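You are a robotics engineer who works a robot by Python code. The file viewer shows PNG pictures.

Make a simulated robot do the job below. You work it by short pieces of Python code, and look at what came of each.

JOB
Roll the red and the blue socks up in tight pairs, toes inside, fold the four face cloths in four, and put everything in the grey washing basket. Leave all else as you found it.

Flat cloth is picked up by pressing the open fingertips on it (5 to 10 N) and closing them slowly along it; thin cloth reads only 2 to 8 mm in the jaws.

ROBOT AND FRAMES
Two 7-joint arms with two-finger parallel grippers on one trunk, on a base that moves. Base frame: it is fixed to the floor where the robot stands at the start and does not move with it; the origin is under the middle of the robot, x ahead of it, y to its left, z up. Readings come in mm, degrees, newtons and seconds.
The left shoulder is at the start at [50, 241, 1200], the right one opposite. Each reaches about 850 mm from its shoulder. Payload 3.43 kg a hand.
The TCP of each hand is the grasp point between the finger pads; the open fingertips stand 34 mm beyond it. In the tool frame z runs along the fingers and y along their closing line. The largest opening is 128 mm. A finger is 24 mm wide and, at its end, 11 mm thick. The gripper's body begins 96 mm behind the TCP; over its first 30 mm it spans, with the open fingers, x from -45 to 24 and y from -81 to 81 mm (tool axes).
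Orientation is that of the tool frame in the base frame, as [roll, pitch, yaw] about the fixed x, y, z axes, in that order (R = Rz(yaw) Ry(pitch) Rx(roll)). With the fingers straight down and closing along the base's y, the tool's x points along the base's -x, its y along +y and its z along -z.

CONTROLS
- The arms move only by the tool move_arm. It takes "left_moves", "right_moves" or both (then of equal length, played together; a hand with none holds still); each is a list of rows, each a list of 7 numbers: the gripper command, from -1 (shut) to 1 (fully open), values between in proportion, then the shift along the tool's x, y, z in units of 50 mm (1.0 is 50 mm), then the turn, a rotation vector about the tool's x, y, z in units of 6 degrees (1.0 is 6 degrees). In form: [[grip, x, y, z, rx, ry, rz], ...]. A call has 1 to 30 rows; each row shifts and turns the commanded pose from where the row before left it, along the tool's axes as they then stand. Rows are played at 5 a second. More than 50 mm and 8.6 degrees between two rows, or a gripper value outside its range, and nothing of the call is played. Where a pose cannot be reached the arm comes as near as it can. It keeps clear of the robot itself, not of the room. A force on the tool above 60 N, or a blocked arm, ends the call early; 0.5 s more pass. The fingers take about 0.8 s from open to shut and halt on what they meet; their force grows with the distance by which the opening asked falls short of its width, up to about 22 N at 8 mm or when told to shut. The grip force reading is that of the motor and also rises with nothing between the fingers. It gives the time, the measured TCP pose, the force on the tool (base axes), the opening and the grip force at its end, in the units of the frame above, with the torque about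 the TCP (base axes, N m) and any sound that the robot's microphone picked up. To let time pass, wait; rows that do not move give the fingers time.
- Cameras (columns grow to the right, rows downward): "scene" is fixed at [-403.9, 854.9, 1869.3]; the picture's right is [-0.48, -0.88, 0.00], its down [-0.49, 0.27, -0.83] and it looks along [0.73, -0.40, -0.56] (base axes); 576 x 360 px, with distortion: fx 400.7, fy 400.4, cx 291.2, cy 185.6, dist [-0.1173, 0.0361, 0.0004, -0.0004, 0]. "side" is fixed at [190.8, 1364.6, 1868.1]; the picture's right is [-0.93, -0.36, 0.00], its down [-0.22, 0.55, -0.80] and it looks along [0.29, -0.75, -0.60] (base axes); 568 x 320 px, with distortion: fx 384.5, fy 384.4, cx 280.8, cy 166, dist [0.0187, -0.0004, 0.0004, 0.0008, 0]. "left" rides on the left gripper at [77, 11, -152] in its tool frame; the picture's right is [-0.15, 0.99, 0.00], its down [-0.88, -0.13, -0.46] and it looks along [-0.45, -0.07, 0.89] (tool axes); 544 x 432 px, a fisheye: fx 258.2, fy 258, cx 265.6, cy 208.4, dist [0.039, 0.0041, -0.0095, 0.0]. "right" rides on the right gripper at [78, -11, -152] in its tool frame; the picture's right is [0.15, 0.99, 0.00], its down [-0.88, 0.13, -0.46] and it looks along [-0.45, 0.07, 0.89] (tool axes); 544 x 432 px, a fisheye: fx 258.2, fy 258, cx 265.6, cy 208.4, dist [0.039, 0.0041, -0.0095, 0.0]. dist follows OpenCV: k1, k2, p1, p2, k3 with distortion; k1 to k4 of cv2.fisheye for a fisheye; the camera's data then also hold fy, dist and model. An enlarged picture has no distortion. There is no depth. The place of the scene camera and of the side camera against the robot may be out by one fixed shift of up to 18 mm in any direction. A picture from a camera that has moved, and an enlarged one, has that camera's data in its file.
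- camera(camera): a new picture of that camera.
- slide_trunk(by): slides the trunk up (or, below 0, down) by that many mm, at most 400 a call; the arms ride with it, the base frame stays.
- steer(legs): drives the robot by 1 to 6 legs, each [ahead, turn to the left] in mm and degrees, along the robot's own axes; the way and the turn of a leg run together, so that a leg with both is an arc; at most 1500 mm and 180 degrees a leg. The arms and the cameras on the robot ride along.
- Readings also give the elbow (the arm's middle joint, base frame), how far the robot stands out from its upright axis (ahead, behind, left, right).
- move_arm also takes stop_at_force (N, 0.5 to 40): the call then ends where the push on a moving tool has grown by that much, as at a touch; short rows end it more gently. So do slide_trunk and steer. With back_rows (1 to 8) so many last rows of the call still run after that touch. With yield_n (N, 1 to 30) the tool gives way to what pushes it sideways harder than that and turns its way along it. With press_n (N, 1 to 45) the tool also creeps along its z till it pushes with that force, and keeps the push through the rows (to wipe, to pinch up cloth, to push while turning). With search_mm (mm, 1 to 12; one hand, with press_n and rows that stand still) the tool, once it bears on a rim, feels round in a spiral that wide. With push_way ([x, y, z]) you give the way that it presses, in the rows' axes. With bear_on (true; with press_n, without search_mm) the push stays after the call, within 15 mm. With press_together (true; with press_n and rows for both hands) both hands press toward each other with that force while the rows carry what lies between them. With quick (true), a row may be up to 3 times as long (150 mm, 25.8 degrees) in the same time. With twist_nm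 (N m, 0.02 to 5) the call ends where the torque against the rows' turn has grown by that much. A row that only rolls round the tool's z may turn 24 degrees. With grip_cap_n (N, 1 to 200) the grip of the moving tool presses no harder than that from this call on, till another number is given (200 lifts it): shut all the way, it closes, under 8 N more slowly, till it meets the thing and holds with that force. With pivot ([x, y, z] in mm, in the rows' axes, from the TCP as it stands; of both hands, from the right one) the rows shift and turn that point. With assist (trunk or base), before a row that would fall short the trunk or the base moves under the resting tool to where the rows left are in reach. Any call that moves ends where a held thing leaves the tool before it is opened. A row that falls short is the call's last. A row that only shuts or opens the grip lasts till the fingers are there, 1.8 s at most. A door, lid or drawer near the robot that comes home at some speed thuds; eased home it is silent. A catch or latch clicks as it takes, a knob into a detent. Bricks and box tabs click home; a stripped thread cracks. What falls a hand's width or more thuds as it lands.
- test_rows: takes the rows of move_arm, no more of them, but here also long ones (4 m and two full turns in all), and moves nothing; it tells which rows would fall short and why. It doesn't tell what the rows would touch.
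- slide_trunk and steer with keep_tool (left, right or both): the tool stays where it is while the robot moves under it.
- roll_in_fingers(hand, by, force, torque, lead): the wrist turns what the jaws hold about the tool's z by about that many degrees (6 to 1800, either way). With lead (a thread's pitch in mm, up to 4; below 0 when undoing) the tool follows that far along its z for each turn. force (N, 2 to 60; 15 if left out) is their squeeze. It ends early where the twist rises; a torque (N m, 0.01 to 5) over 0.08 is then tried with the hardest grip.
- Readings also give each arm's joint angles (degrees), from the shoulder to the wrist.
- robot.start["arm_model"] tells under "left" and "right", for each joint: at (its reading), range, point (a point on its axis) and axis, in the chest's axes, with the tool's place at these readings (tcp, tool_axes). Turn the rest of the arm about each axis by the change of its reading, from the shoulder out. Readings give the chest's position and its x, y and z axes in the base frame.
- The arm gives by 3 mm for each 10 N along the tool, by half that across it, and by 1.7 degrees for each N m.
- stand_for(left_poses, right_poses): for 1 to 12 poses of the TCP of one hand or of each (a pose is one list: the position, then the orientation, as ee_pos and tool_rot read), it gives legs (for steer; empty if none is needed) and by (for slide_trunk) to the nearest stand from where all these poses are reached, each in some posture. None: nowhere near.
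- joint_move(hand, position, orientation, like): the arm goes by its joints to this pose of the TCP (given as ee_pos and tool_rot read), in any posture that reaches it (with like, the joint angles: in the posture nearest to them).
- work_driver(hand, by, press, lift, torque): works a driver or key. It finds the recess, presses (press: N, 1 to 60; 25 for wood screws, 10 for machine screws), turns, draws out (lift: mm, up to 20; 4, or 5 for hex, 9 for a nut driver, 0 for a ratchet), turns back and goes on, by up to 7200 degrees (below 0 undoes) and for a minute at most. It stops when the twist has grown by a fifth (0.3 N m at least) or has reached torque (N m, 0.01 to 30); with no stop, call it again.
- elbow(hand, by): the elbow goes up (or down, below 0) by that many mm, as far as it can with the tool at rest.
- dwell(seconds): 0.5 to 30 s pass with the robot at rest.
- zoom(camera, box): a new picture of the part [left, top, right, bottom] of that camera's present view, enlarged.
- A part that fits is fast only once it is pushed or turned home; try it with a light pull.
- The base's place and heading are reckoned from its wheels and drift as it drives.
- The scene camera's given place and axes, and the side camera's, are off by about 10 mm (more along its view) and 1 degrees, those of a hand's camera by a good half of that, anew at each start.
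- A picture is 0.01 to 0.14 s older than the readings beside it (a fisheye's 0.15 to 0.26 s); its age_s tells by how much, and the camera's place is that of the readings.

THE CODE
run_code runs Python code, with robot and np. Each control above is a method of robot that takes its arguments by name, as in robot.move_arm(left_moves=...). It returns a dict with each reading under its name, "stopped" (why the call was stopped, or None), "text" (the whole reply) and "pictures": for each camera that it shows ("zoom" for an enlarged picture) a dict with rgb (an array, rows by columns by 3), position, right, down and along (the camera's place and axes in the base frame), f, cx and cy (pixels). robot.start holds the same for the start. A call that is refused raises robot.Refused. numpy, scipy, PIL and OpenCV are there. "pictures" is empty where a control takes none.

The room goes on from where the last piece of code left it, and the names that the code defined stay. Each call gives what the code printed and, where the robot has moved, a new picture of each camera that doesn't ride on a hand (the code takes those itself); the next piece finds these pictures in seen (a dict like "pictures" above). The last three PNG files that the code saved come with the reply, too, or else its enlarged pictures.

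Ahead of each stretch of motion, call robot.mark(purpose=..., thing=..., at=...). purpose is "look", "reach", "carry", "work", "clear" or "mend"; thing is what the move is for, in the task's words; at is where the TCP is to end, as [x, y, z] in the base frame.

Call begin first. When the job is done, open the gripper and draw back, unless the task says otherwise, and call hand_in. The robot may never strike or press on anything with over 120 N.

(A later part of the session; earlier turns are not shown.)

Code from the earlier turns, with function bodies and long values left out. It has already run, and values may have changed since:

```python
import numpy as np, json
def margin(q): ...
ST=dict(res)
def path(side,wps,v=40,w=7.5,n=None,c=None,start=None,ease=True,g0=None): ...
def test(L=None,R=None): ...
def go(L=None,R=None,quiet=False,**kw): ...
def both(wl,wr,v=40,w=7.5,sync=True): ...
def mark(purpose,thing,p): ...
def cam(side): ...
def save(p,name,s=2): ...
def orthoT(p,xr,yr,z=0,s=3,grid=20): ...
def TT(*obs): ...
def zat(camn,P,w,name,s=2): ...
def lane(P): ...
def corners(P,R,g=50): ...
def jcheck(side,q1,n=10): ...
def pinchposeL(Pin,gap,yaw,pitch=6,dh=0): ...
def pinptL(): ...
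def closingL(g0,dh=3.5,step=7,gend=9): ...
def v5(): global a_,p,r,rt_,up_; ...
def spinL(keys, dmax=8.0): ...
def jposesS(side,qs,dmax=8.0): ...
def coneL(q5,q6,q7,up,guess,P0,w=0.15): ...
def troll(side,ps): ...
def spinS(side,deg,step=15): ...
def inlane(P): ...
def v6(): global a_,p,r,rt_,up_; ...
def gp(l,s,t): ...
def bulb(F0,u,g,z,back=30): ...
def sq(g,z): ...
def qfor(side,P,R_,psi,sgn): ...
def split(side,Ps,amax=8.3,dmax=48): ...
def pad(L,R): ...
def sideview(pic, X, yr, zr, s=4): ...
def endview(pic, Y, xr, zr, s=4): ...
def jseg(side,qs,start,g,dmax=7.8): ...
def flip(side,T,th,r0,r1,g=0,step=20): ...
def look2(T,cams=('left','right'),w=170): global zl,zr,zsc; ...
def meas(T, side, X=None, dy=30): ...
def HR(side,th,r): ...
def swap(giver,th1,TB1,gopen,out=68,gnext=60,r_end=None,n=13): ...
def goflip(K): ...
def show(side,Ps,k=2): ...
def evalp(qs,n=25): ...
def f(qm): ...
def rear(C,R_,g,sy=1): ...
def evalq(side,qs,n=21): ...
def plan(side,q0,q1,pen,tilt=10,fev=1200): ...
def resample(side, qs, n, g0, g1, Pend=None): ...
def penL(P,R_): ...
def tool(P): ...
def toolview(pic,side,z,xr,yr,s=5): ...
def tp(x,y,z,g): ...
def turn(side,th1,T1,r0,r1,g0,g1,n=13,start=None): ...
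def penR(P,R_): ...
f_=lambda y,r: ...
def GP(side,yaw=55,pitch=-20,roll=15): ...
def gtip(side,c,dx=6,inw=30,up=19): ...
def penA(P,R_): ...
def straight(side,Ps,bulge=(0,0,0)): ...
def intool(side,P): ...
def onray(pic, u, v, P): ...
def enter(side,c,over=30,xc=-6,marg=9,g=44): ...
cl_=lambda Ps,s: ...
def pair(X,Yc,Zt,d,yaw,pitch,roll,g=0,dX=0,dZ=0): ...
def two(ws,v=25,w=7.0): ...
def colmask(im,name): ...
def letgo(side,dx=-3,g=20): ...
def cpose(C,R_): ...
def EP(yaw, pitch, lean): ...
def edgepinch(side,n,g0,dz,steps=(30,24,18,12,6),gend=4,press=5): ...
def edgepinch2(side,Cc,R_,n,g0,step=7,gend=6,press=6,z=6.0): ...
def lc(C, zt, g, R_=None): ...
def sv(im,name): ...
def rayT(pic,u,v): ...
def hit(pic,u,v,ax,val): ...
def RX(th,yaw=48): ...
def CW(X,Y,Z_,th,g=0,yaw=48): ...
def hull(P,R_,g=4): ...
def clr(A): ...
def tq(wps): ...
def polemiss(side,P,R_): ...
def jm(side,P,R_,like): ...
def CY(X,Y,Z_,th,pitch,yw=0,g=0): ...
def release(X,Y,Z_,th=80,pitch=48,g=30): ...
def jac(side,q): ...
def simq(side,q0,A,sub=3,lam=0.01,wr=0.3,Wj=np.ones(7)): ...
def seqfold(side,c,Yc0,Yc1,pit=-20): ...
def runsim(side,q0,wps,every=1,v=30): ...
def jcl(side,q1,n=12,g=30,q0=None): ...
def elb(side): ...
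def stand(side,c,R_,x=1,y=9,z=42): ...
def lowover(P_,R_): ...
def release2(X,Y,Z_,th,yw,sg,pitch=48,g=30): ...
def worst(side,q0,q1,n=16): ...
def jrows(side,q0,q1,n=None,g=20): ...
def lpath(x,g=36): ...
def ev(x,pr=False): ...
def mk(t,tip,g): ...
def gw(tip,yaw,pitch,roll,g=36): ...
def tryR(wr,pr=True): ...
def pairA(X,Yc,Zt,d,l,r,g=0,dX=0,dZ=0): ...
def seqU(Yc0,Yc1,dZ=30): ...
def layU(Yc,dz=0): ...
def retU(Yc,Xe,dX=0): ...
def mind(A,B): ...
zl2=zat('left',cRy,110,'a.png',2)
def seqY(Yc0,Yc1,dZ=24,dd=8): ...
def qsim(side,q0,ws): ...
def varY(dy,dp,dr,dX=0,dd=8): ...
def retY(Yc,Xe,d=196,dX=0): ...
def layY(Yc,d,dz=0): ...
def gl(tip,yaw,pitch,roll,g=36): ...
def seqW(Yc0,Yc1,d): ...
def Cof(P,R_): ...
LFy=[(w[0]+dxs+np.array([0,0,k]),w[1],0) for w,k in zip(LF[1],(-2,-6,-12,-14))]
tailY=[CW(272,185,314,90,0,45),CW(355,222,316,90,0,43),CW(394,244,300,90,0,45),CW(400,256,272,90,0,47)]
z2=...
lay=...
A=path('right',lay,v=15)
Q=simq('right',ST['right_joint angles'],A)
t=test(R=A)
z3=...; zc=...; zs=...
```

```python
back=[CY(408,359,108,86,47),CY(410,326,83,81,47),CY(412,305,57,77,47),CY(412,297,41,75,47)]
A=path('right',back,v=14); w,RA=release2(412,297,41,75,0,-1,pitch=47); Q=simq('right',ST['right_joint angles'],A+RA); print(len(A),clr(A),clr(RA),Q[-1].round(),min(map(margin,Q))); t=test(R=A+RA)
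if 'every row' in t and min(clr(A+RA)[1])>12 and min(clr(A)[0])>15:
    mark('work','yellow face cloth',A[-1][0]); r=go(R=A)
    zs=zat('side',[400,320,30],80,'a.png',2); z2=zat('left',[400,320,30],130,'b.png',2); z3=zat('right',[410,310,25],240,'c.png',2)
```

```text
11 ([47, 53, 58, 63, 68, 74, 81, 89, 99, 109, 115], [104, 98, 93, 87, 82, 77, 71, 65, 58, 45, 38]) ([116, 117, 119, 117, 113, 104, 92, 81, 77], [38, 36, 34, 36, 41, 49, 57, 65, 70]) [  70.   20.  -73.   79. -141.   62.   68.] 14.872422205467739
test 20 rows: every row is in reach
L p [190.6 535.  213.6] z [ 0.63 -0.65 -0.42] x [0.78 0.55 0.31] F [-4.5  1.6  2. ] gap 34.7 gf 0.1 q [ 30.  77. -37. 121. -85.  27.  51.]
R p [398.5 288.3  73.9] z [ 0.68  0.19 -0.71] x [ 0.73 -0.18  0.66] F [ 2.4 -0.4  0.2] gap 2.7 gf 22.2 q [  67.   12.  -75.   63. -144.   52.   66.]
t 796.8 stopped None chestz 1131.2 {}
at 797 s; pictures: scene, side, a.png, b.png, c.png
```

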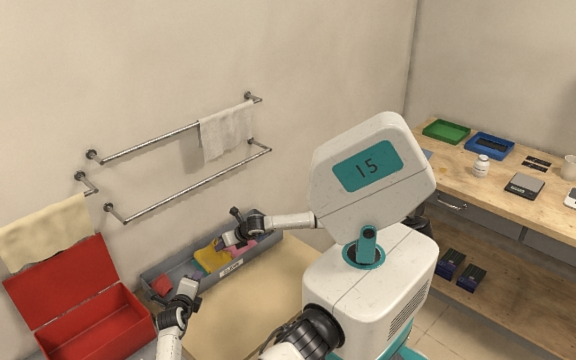

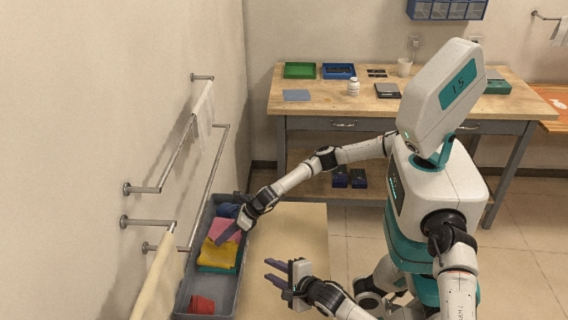

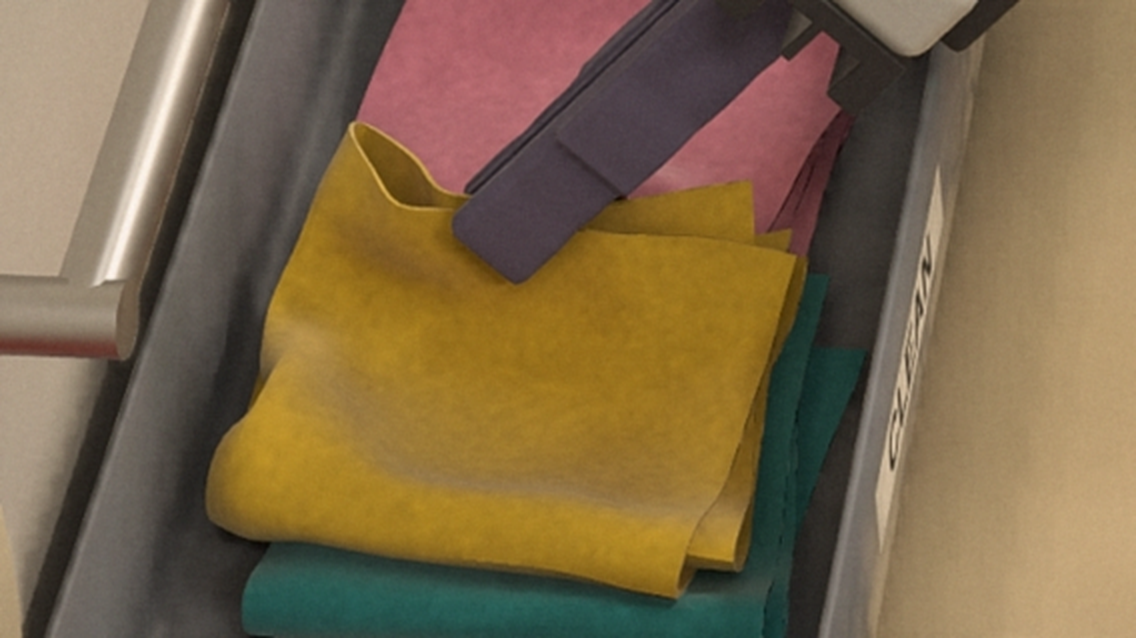

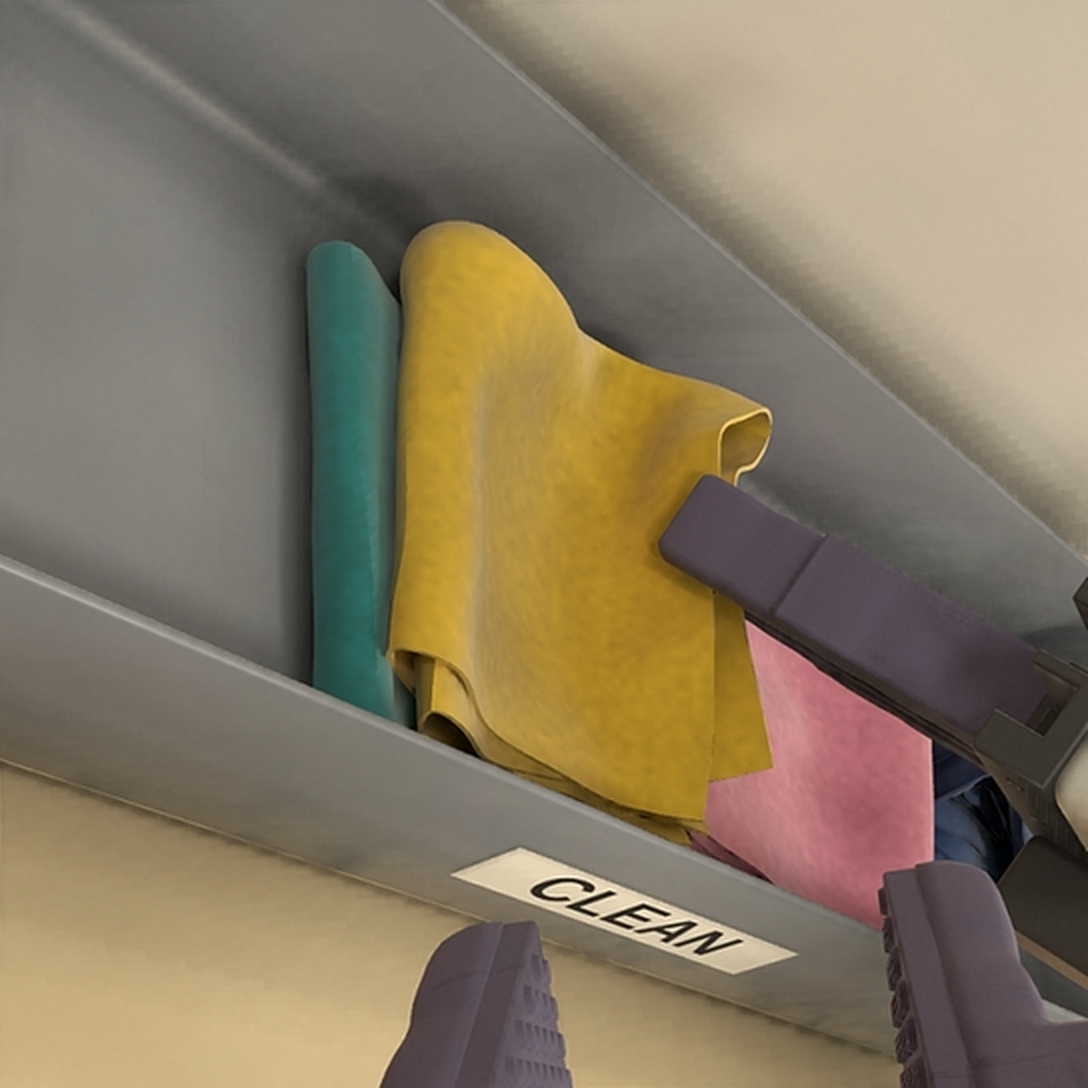

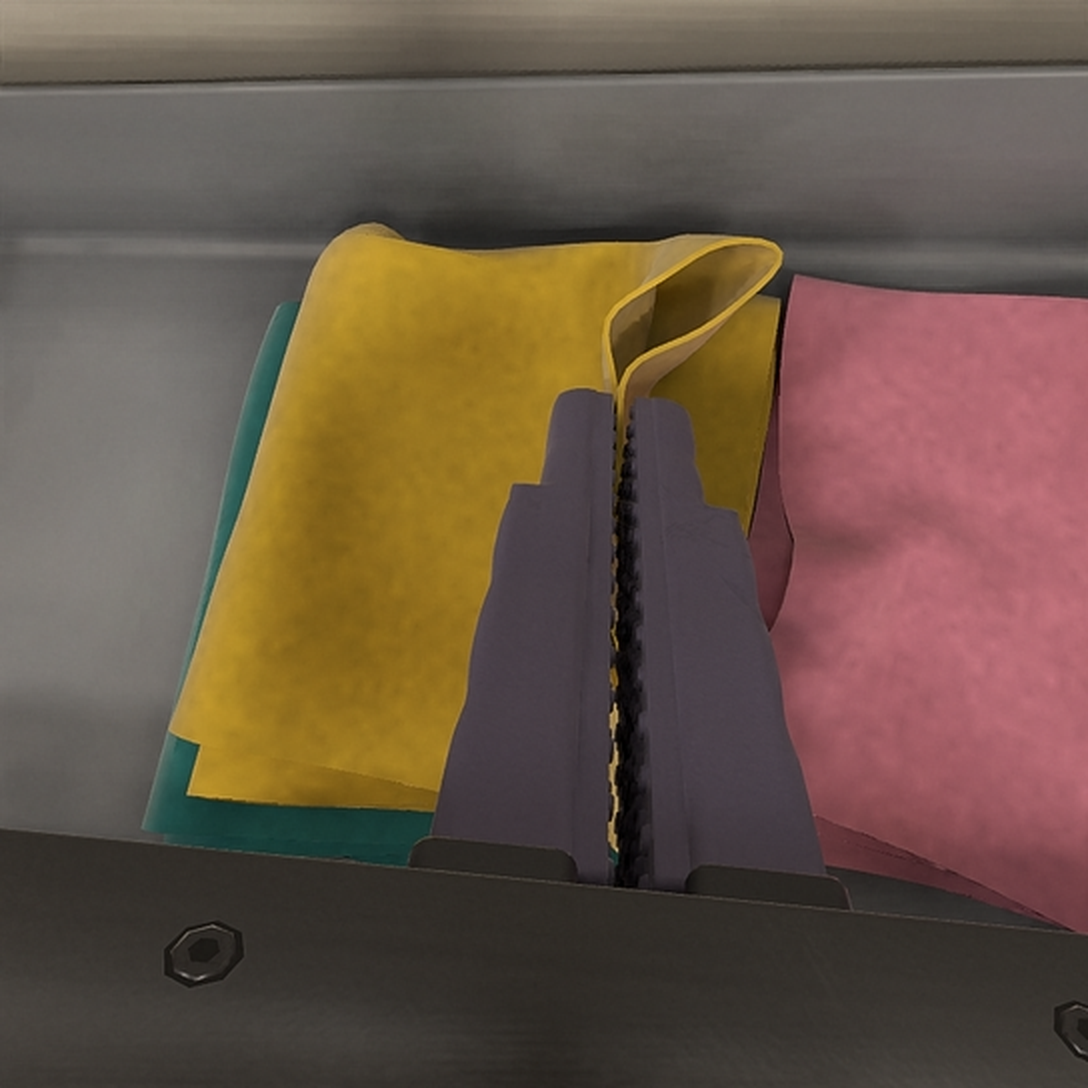

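```python
mark('clear','yellow face cloth',RA[-1][0]); r=go(R=RA)
zs=zat('side',[400,320,30],80,'a.png',2); z2=zat('left',[400,320,30],130,'b.png',2); z3=zat('right',[410,310,25],240,'c.png',2)
```

```text
L p [190.6 535.  213.5] z [ 0.63 -0.65 -0.42] x [0.78 0.55 0.31] F [-4.6  1.6  2. ] gap 34.7 gf 0.2 q [ 30.  77. -37. 121. -85.  27.  51.]
R p [371.3 268.1 137.6] z [ 0.68  0.19 -0.71] x [ 0.73 -0.18  0.66] F [ 2.8 -0.4 -1.9] gap 29.6 gf 0.2 q [  70.   20.  -72.   79. -141.   62.   67.]
t 799.0 stopped None chestz 1131.1 {}
at 799 s; pictures: scene, side, a.png, b.png, c.png
```

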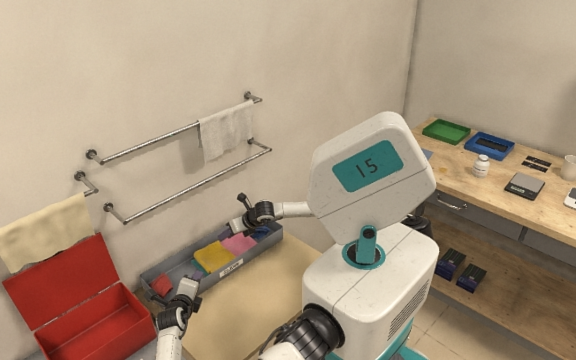

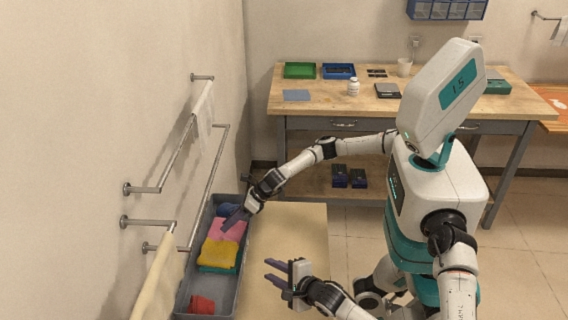

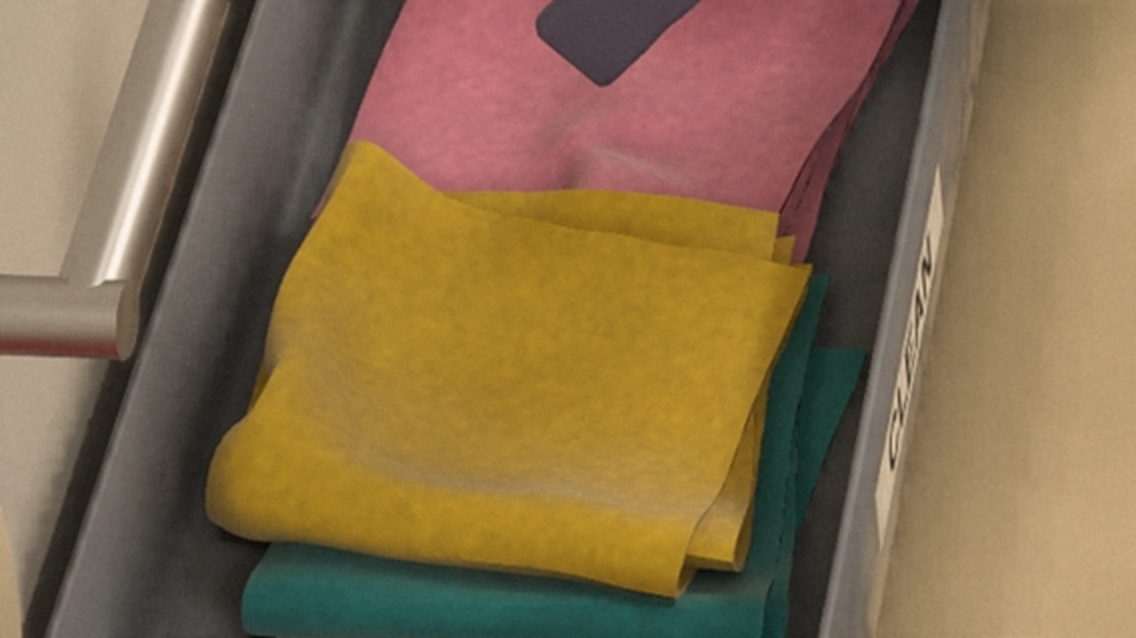

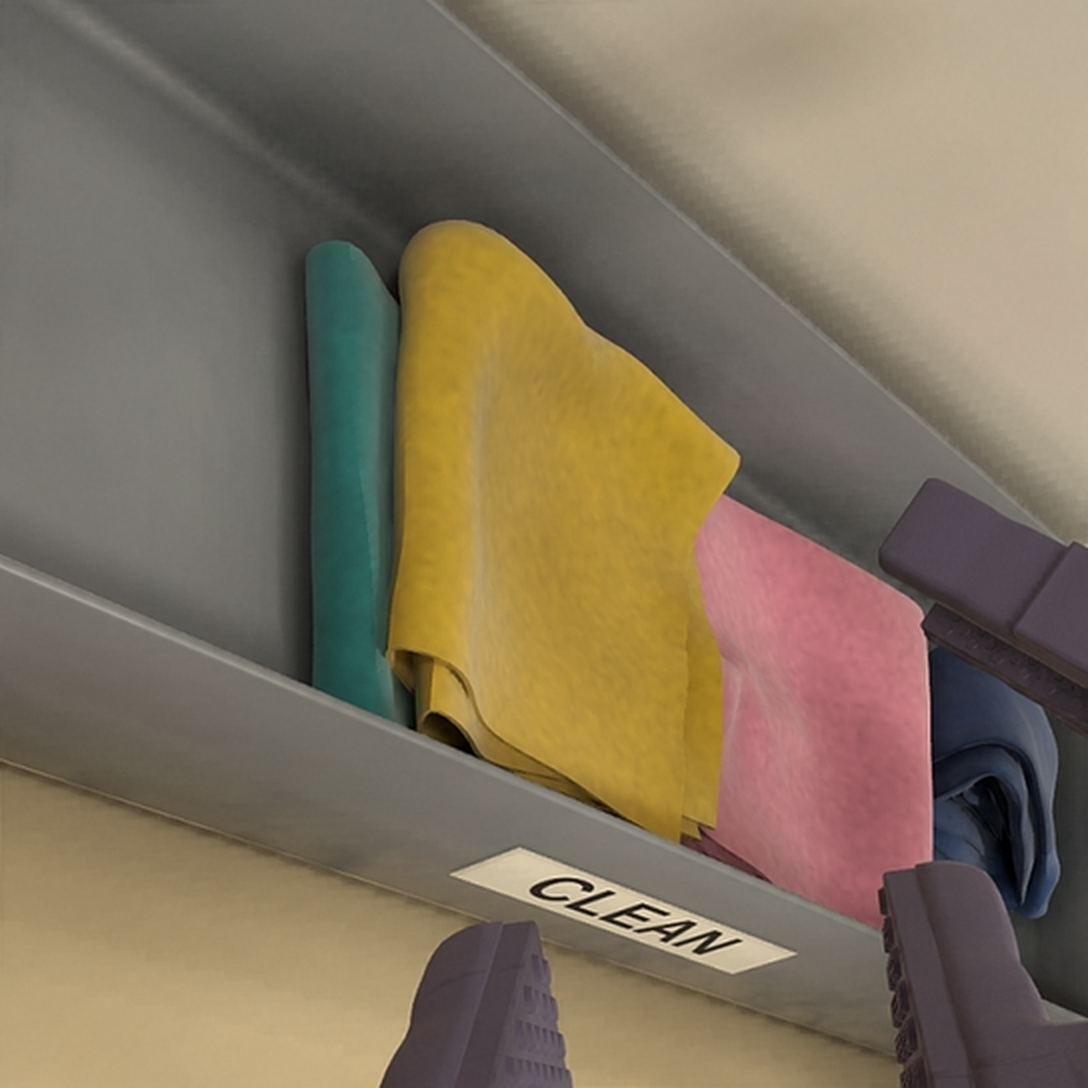

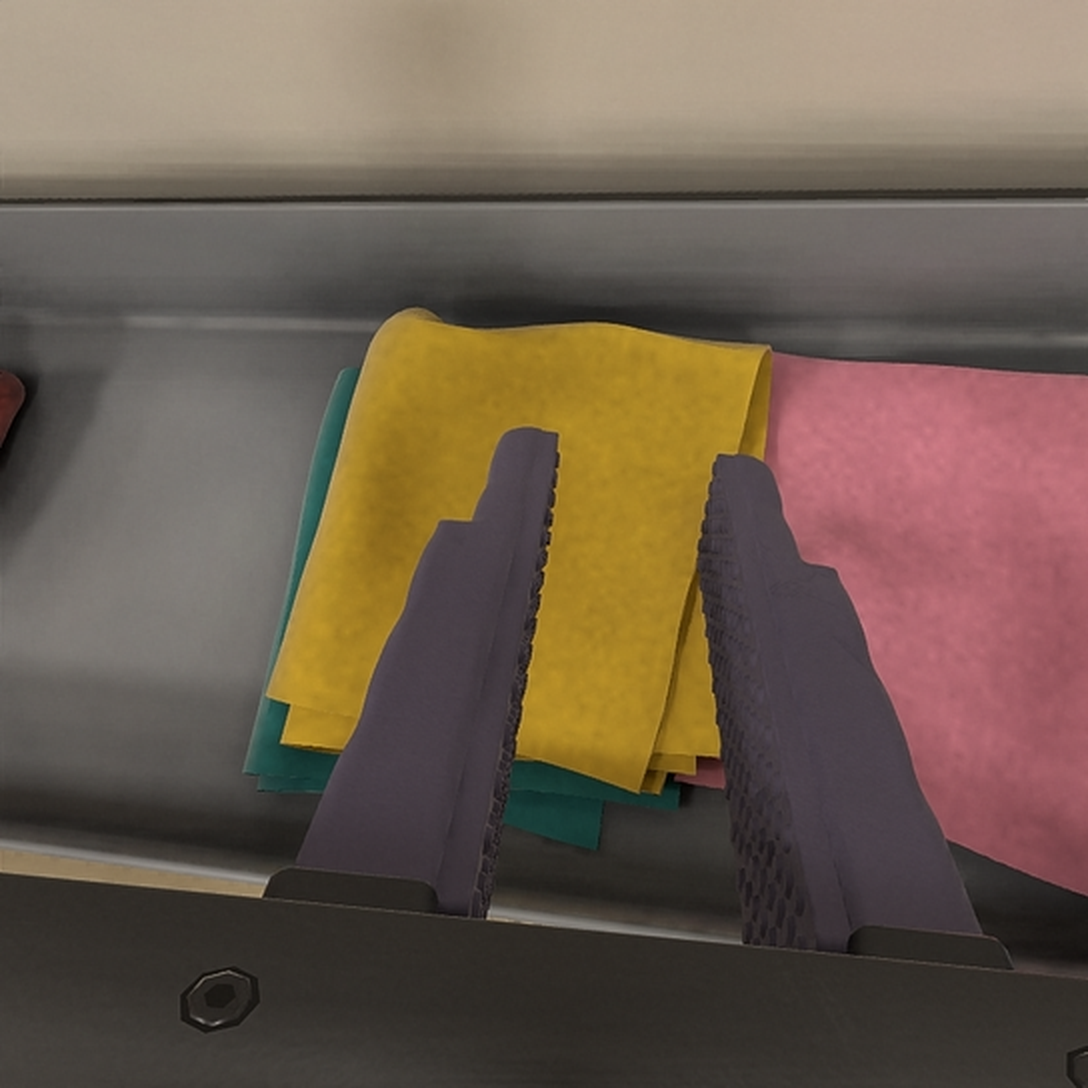

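```python
zc=zat('scene',[422,90,450],40,'a.png',2); zs=zat('side',[422,90,450],36,'b.png',2); save(cam('left'),'c.png',2)
```

```text
at 799 s; pictures: a.png, b.png, c.png
```

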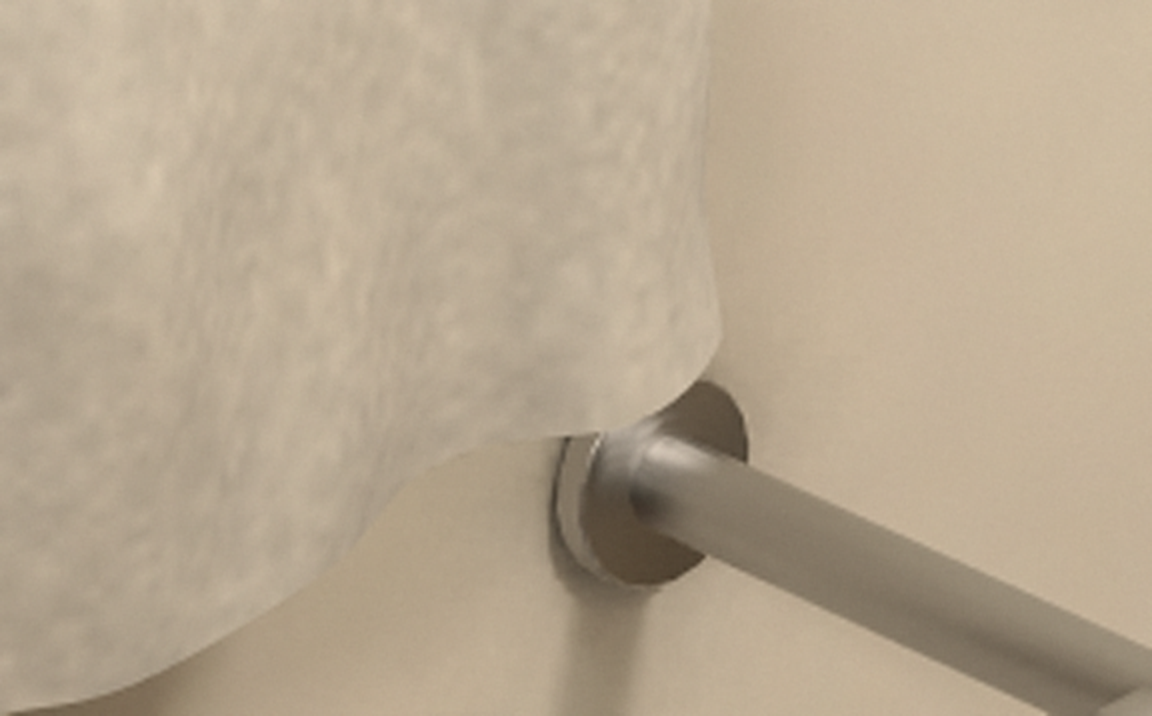

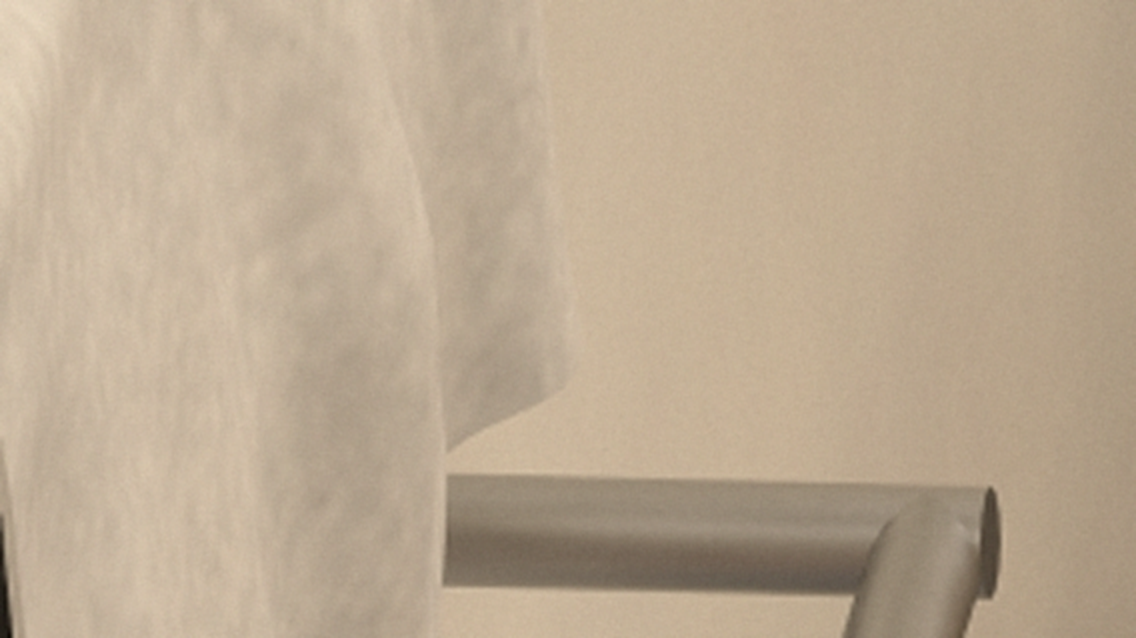

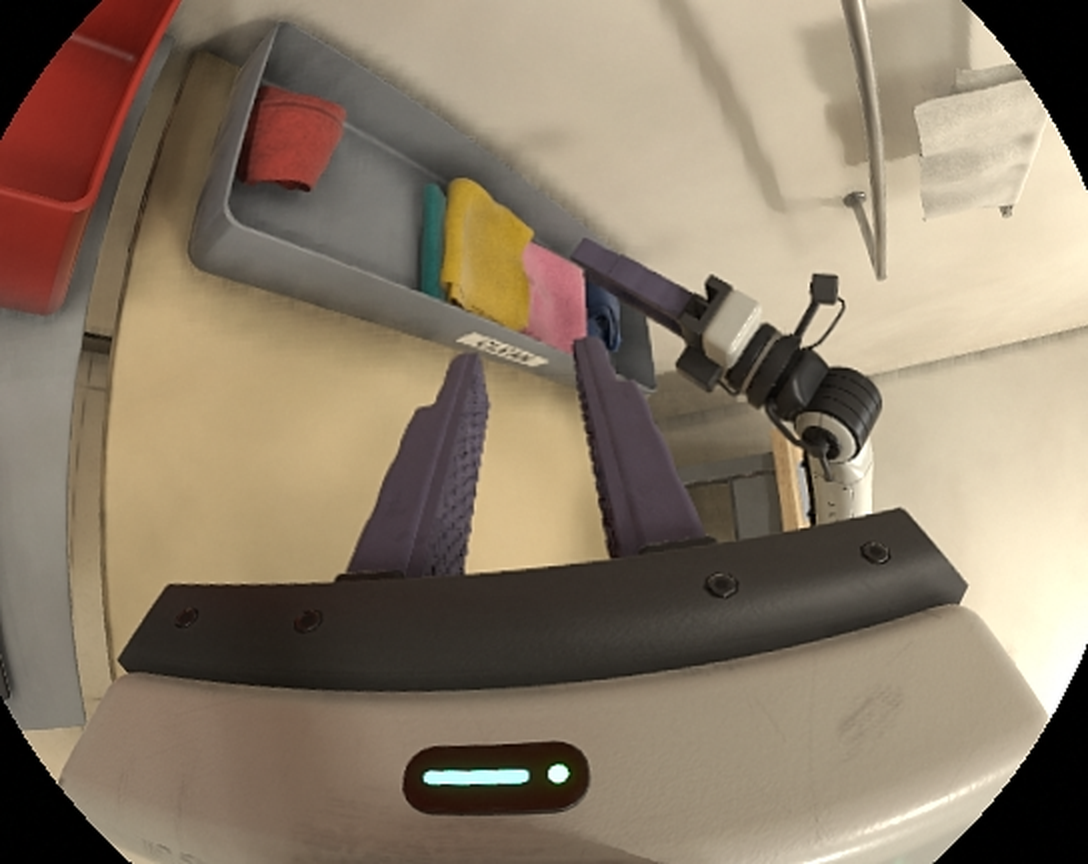

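```python
z2=zat('left',[422,150,450],90,'a.png',2)
print(TT((zc,720,340),(zs,575,350)),TT((zc,955+0,465),(zs,990,540)))
save(cam('right'),'b.png',2)
```

```text
(array([430.7,  64.3, 438.3]), [5.2, 5.2]) (array([382.6,  70.3, 428.6]), [14.7, 14.7])
at 799 s; pictures: a.png, b.png
```

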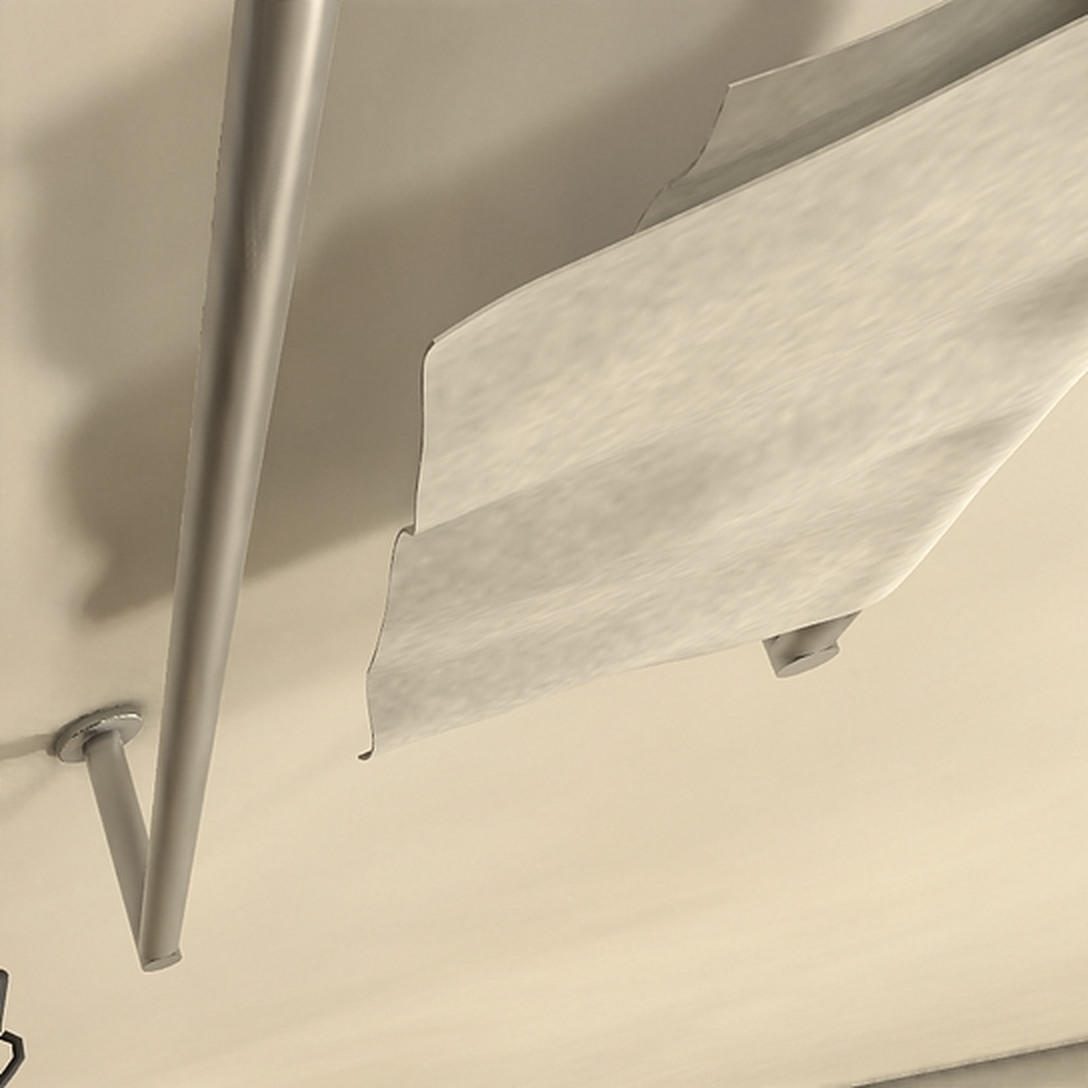

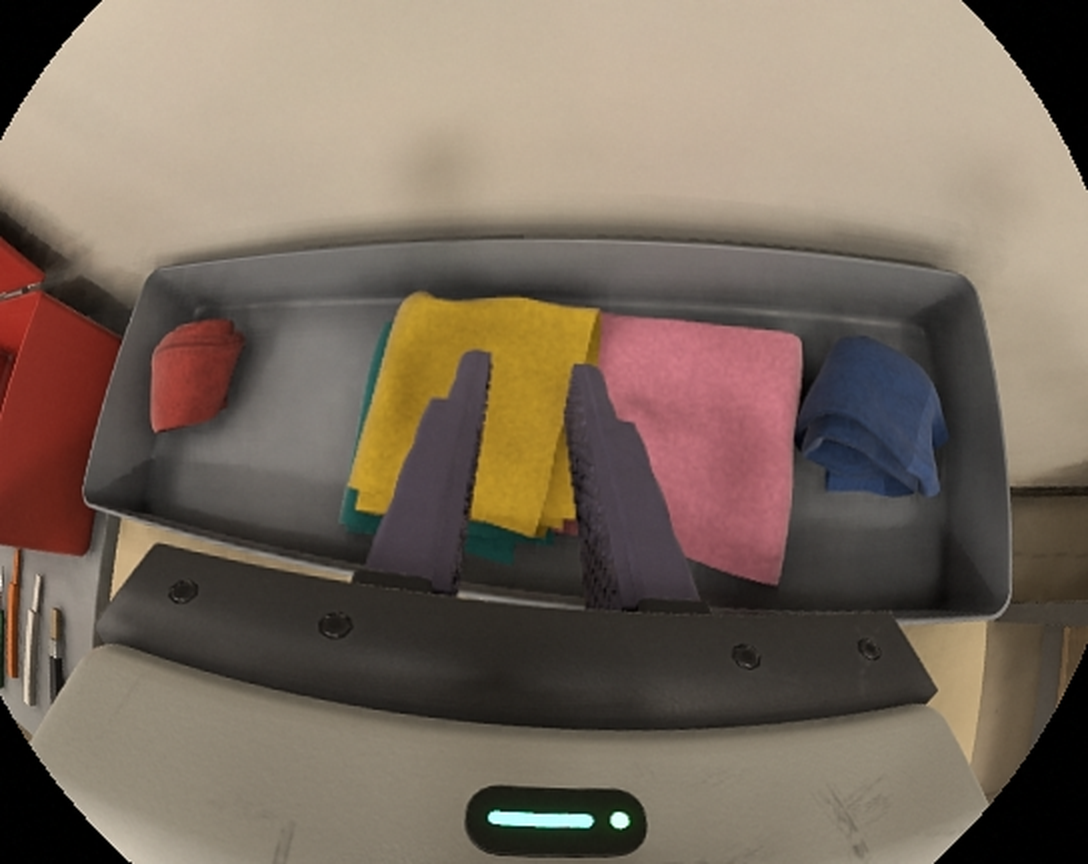

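```python
print(TT((z2,360,757),(zc,720,340)),TT((z2,371,750),(zs,572,375)),TT((z2,434,341),(zl2,685,512)),TT((z2,729,85),(zl2,596,244)))
print('rail end',hit(z2,160,962,2,385),hit(z2,160,962,0,392))
for z_ in (445,450,455): print(hit(z2,360,757,2,z_),hit(z2,371,750,2,z_),hit(z2,366,685,2,z_-3))
for uv,z_ in (((434,341),433),((423,380),434),((421,450),435),((415,530),436),((400,534),438),((385,620),441)): print(hit(z2,*uv,2,z_))
```

```text
(array([426. ,  70.6, 450.2]), [3.7, 3.7]) (array([420.6,  96.7, 449.1]), [2.0, 2.0]) (array([423.2, 291.5, 433.1]), [0.3, 0.3]) (array([446.9, 295.2, 484. ]), [0.4, 0.4])
rail end [385.5  37.3 385. ] [392.   19.7 387.1]
[415.  101.5 445. ] [410.3 114.3 445. ] [420.6 141.6 442. ]
[424.6  80.9 450. ] [419.6  94.1 450. ] [430.5 121.9 447. ]
[434.1  60.2 455. ] [429.   73.9 455. ] [440.5 102.3 452. ]
[423.5 291.4 433. ]
[425.3 276.5 434. ]
[418.3 259.3 435. ]
[410.8 236.6 436. ]
[421.5 220.  438. ]
[420.5 178.4 441. ]
at 799 s; pictures: none, as the robot has not moved
```

```python
cLw=np.array([423.6,290,433]); cRw=np.array([427,72,451.])
RLw=GP('left',47,-4,-7); SLw=stand('left',cLw,RLw,x=-5,z=40)
RRw=GP('right',69,-5,-2); SRw=stand('right',cRw,RRw,x=-5,z=44)
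wr_=[gw([355,235,165],28,36,0),gw([322,135,295],52,16,-2),gw([345,50,420],65,0,-2),gw([385,30,452],68,-4,-2),(SRw,RRw,36)]
wl_=[gl([245,480,255],46,18,52),gl([290,420,345],47,6,22),gl([340,360,418],47,-2,0),gl([368,335,432],47,-4,-5),(SLw,RLw,36)]
AL,AR=both(wl_,wr_,v=30,w=7.3); print(len(AL),clr(AL)[0],clr(AR),mind(AL,AR))
QL=simq('left',ST['left_joint angles'],AL); QR=simq('right',ST['right_joint angles'],AR)
print(QL[::3].round(),QL[-1].round(),min(map(margin,QL))); print(QR[::3].round(),QR[-1].round(),min(map(margin,QR)))
test(L=AL,R=AR)
def seqW(Yc0,Yc1,d):
    return [pairA(392,Yc0,452,d,(49,-3,2),(70,-4,6),dZ=-14),pairA(330,Yc0-3,468,d,(55,2,40),(72,0,42),dZ=-6),pairA(255,Yc0-10,466,d+1,(63,13,84),(75,4,84)),pairA(194,Yc0-32,428,d+2,(72,24,114),(78,7,114)),
            pairA(160,Yc1+22,362,d+3,(72,26,120),(79,8,120)),pairA(142,Yc1,306,d+4,(72,27,120),(79,10,120))]
al=seqW(182,80,172)+layY(78,176)+retY(80,141,176)
Q3=qsim('left',QL[-1],[a for a,b in al]); print(Q3[:,1].max(),min(map(margin,Q3)))
Q4=qsim('right',QR[-1],[b for a,b in al]); print(Q4[:,1].max(),min(map(margin,Q4))); print(Q4[::5].round())
```

```text
19 [206, 201, 196, 184, 172, 160, 148, 129, 110, 92, 76, 62, 52, 44, 34, 30, 30, 32, 33] ([82, 90, 91, 91, 93, 99, 107, 111, 98, 86, 75, 54, 36, 29, 22, 24, 29, 21, 12], [70, 73, 75, 81, 90, 107, 128, 152, 178, 203, 227, 252, 269, 285, 301, 315, 328, 326, 325]) [176, 178, 184, 187, 195, 212, 234, 238, 241, 245, 250, 256, 263, 270, 276, 278, 279, 262, 247]
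[[  31.   76.  -37.  120.  -86.   27.   50.]
 [  36.   70.  -37.  119.  -91.   29.   43.]
 [  42.   63.  -37.  117.  -98.   29.   35.]
 [  49.   55.  -39.  114. -102.   29.   22.]
 [  56.   47.  -42.  108. -109.   29.   13.]
 [  63.   38.  -46.  100. -112.   26.    2.]
 [  69.   29.  -51.   87. -110.   22.   -9.]] [  69.   29.  -51.   87. -110.   22.   -9.] 23.530758969002378
[[  70.   22.  -73.   82. -141.   61.   65.]
 [  71.   36.  -75.   96. -138.   52.   48.]
 [  73.   52.  -76.  103. -120.   34.   23.]
 [  69.   63.  -65.   97.  -64.   31.  -37.]
 [  66.   60.  -50.   80.  -41.   51.  -63.]
 [  76.   48.  -45.   49.  -35.   74.  -73.]
 [  76.   46.  -41.   50.  -35.   75.  -70.]] [ 76.  46. -41.  50. -35.  75. -70.] 6.860443784521063
test 19 rows: right hand would fall short: row 18, 19 (row 18: the arm is stretched; short by 18.0 mm and 2.0 degrees; no clear posture reaches the last pose from here; it does with the base 100.0 mm ahead and 0.0 to the left; it does with the tool turned by [22.0, 1.0, -20.0] degrees about the base axes; with assist the robot looks for a place from which the rows are in reach)
26.033195672472036 26.94342763036593
85.50108143495069 17.940155455379596
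[[ 79.  42. -43.  44. -36.  77. -70.]
 [ 85.  40. -48.  40. -37.  78. -41.]
 [ 82.  54. -52.  63. -31.  73.   2.]
 [ 80.  68. -57.  78. -23.  73.  38.]
 [ 70.  80. -62.  81. -14.  80.  40.]
 [ 59.  86. -68.  82. -12.  82.  22.]
 [ 65.  68. -70.  63. -31.  79.  21.]
 [ 65.  61. -72.  58. -41.  75.  11.]
 [ 52.  73. -73.  77. -40.  66.  -9.]]
at 799 s; pictures: scene, side
```

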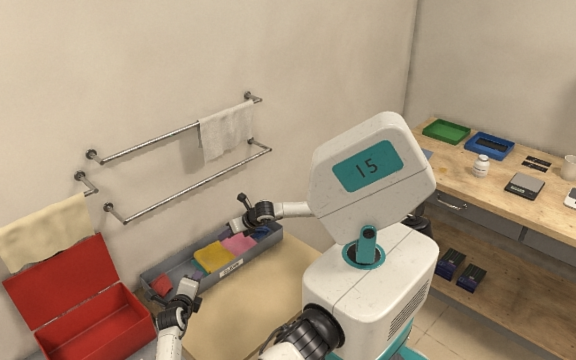

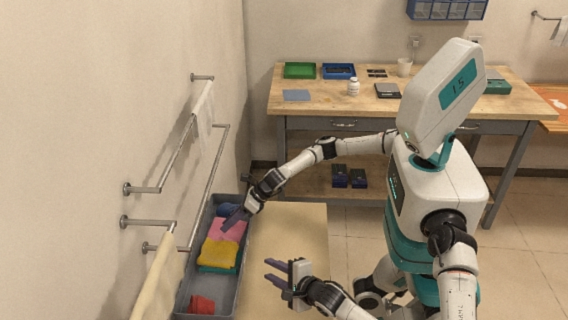

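```python
for yw in (50,54,57,60,63):
    RRw=GP('right',yw,-6,-2); SRw=stand('right',cRw,RRw,x=-5,z=40); E_=stand('right',cRw,RRw,x=-5,y=9,z=-26)
    wr_=[gw([355,235,165],28,36,0),gw([322,140,295],45,16,-2),gw([345,65,420],yw-3,0,-2),gw([378,45,450],yw,-5,-2),(SRw,RRw,36)]
    Q=qsim('right',ST['right_joint angles'],wr_); Q2=qsim('right',Q[-1],[(E_,RRw,36)])
    print(yw,(SRw+34*RRw[:,2]).round(),Q[-1].round(),Q2[-1].round(),round(min(map(margin,np.r_[Q,Q2]))),clr([(SRw,RRw,36),(E_,RRw,36)])[0]); test(R=wr_+[(E_,RRw,36)])
```

```text
50 [394.  47. 451.] [ 71.  52. -44.  65. -37.  47. -69.] [ 77.  42. -48.  57. -41.  45. -69.] 23 [31, 19]
test 6 rows: every row is in reach
54 [396.  45. 451.] [ 74.  49. -45.  56. -35.  56. -72.] [ 79.  39. -48.  49. -38.  53. -72.] 23 [27, 15]
test 6 rows: every row is in reach
57 [397.  43. 451.] [ 77.  46. -45.  48. -35.  62. -74.] [ 81.  37. -48.  42. -37.  59. -75.] 23 [26, 12]
test 6 rows: every row is in reach
60 [399.  42. 451.] [ 80.  42. -46.  39. -34.  70. -77.] [ 84.  33. -48.  33. -36.  66. -78.] 23 [24, 10]
test 6 rows: every row is in reach
63 [401.  40. 451.] [ 86.  36. -47.  25. -35.  79. -80.] [ 89.  28. -49.  18. -36.  76. -82.] 16 [21, 10]
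test 6 rows: every row is in reach
at 799 s; pictures: scene, side
```

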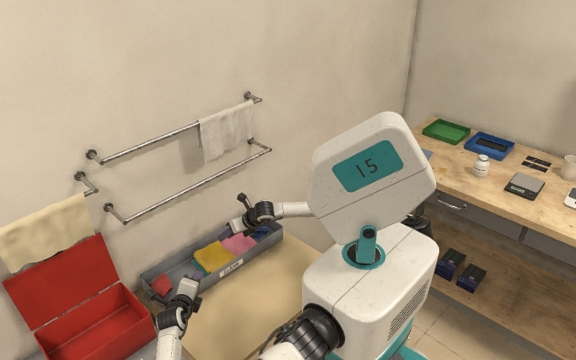

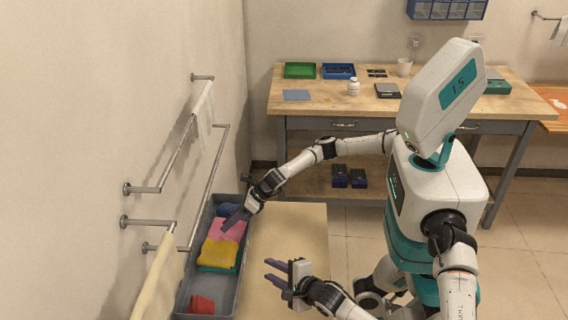

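```python
def seg(c,a,b):
    a=np.array(a,float);b=np.array(b,float); t=np.clip((c-a)@(b-a)/((b-a)@(b-a)),0,1); return np.linalg.norm(c-a-t[:,None]*(b-a),axis=1).min()-6
def clr2(A):
    o=[]
    for P,R_,g in A:
        c=hull(P,R_,max(g,4)); o.append(int(min(seg(c,[392,15,385],[392,616,385]),seg(c,[385,28,385],[505,28,385]),seg(c,[435,20,572],[435,620,572]),505-c[:,0].max())))
    return o
RRw=GP('right',59,-3,-2); SRw=stand('right',cRw,RRw,x=-5,z=42); E_=stand('right',cRw,RRw,x=-5,y=9,z=-26)
wr_=[gw([355,235,165],28,36,0),gw([322,140,295],46,16,-2),gw([345,62,420],56,1,-2),gw([378,42,450],59,-2,-2),(SRw,RRw,36)]
AL,AR=both(wl_,wr_,v=30,w=7.3); print(len(AL),clr2(AL),clr2(AR),clr2([(E_,RRw,36)]),min(mind(AL,AR)))
QL=simq('left',ST['left_joint angles'],AL); QR=simq('right',ST['right_joint angles'],AR+[(E_,RRw,36)]); print(QR[-2:].round())
test(L=AL,R=AR)
def seqW(Yc0,Yc1,d):
    return [pairA(392,Yc0,452,d,(49,-3,2),(61,-2,6),dZ=-14),pairA(330,Yc0-3,468,d,(55,2,40),(66,1,42),dZ=-6),pairA(255,Yc0-10,466,d+1,(63,13,84),(73,4,84)),pairA(194,Yc0-32,428,d+2,(72,24,114),(78,7,114)),
            pairA(160,Yc1+22,362,d+3,(72,26,120),(80,8,120)),pairA(142,Yc1,306,d+4,(72,27,120),(80,10,120))]
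al=seqW(182,80,172)+layY(78,176)+retY(80,141,176)
Q4=qsim('right',QR[-1],[b for a,b in al]); print(Q4[:,1].max(),min(map(margin,Q4))); print(Q4[::5].round())
q=runsim('right',Q4[-1],[lc((172,-36),-30,52),lc((191,-19),7,21)]+LFy+tailY)
```

```text
19 [210, 204, 196, 185, 173, 161, 149, 132, 112, 94, 77, 63, 52, 46, 35, 29, 29, 32, 32] [81, 89, 90, 90, 92, 100, 109, 116, 102, 93, 78, 57, 39, 30, 24, 28, 43, 50, 51] [36] 176
[[ 81.  43. -46.  41. -38.  69. -73.]
 [ 85.  34. -48.  35. -41.  65. -74.]]
test 19 rows: every row is in reach
85.743436670887 31.188045836810176
[[ 83.  38. -48.  42. -40.  64. -70.]
 [ 82.  51. -53.  61. -34.  63. -29.]
 [ 84.  60. -59.  71. -27.  67.   8.]
 [ 84.  71. -64.  80. -20.  72.  40.]
 [ 75.  80. -68.  80. -13.  82.  37.]
 [ 65.  85. -75.  82. -13.  81.  22.]
 [ 69.  67. -76.  63. -28.  78.  20.]
 [ 68.  61. -79.  59. -37.  74.   9.]
 [ 57.  73. -80.  77. -38.  65. -10.]]
   [181. -44.  -4.] [ 22.  61. -67.  55.  22.  71. -53.] elb [-188. -186.  223.] m 44 q2max 74 err 0 0
   [200. -27.  18.] [ 24.  63. -67.  61.  22.  65. -52.] elb [-186. -192.  234.] m 47 q2max 63 err 0 0
   [206.  18.  56.] [ 29.  78. -66.  94.  15.  31. -58.] elb [-211. -224.  309.] m 50 q2max 78 err 0 0
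   [216.  90. 125.] [ 170.   97. -147.  144. -117.   30.   71.] elb [-245. -234.  345.] m 0 q2max 97 err 299 36
   [222. 150. 211.] [ 141.   41. -143.  128. -119.   41.  104.] elb [ -92. -116.  556.] m 0 q2max 91 err 0 0
   [228. 168. 290.] [ 152.   28. -138.  121.  -95.   49.   89.] elb [-111.  -56.  616.] m 5 q2max 36 err 0 0
   [280. 185. 322.] [ 148.   23. -135.  108.  -90.   49.   81.] elb [-91. -33. 614.] m 10 q2max 26 err 0 0
   [363. 222. 325.] [ 137.   14. -133.   88.  -88.   47.   73.] elb [-40.  17. 589.] m 12 q2max 20 err 0 0
   [402. 244. 308.] [ 129.    8. -131.   73.  -83.   48.   65.] elb [ -9.  48. 559.] m 15 q2max 11 err 0 0
   [409. 256. 280.] [ 125.    5. -131.   69.  -82.   48.   64.] elb [  4.  62. 542.] m 16 q2max 7 err 0 0
at 799 s; pictures: scene, side
```

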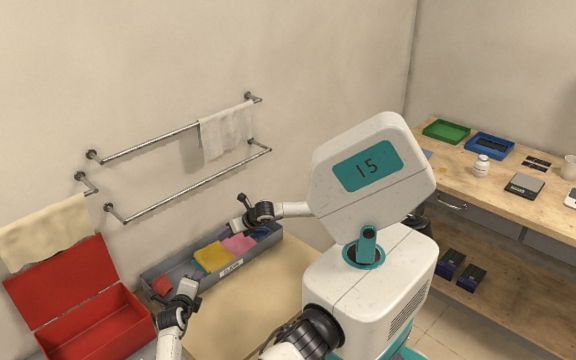

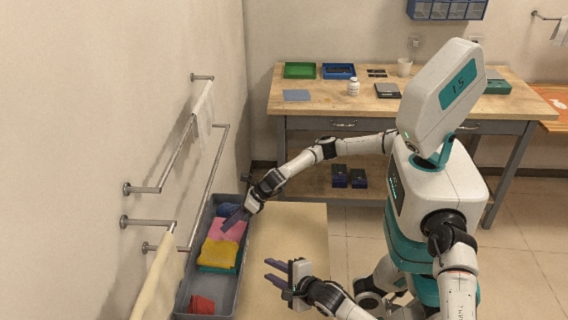

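```python
mark('reach','white face cloth',SRw)
r=go(L=AL,R=AR)
zl=zat('left',cLw,150,'a.png',2); zr=zat('right',cRw,150,'b.png',2); zl2=zat('left',cRw,110,'c.png',2)
print(elb('right'))
```

```text
L p [365.1 338.3 432.2] z [ 0.68 -0.73  0.07] x [-0.14 -0.03  0.99] F [-5.3  1.9  2.7] gap 34.7 gf 0.0 q [  70.   29.  -51.   87. -111.   22.   -7.]
R p [379.3  12.  452.1] z [0.51 0.86 0.05] x [-0.05 -0.03  1.  ] F [ 3.6 -1.9 -4.2] gap 35.7 gf 0.0 q [ 81.  43. -46.  42. -39.  69. -73.]
t 803.2 stopped None chestz 1131.5 {}
[ -22. -125.  353.]
at 803 s; pictures: scene, side, a.png, b.png, c.png
```

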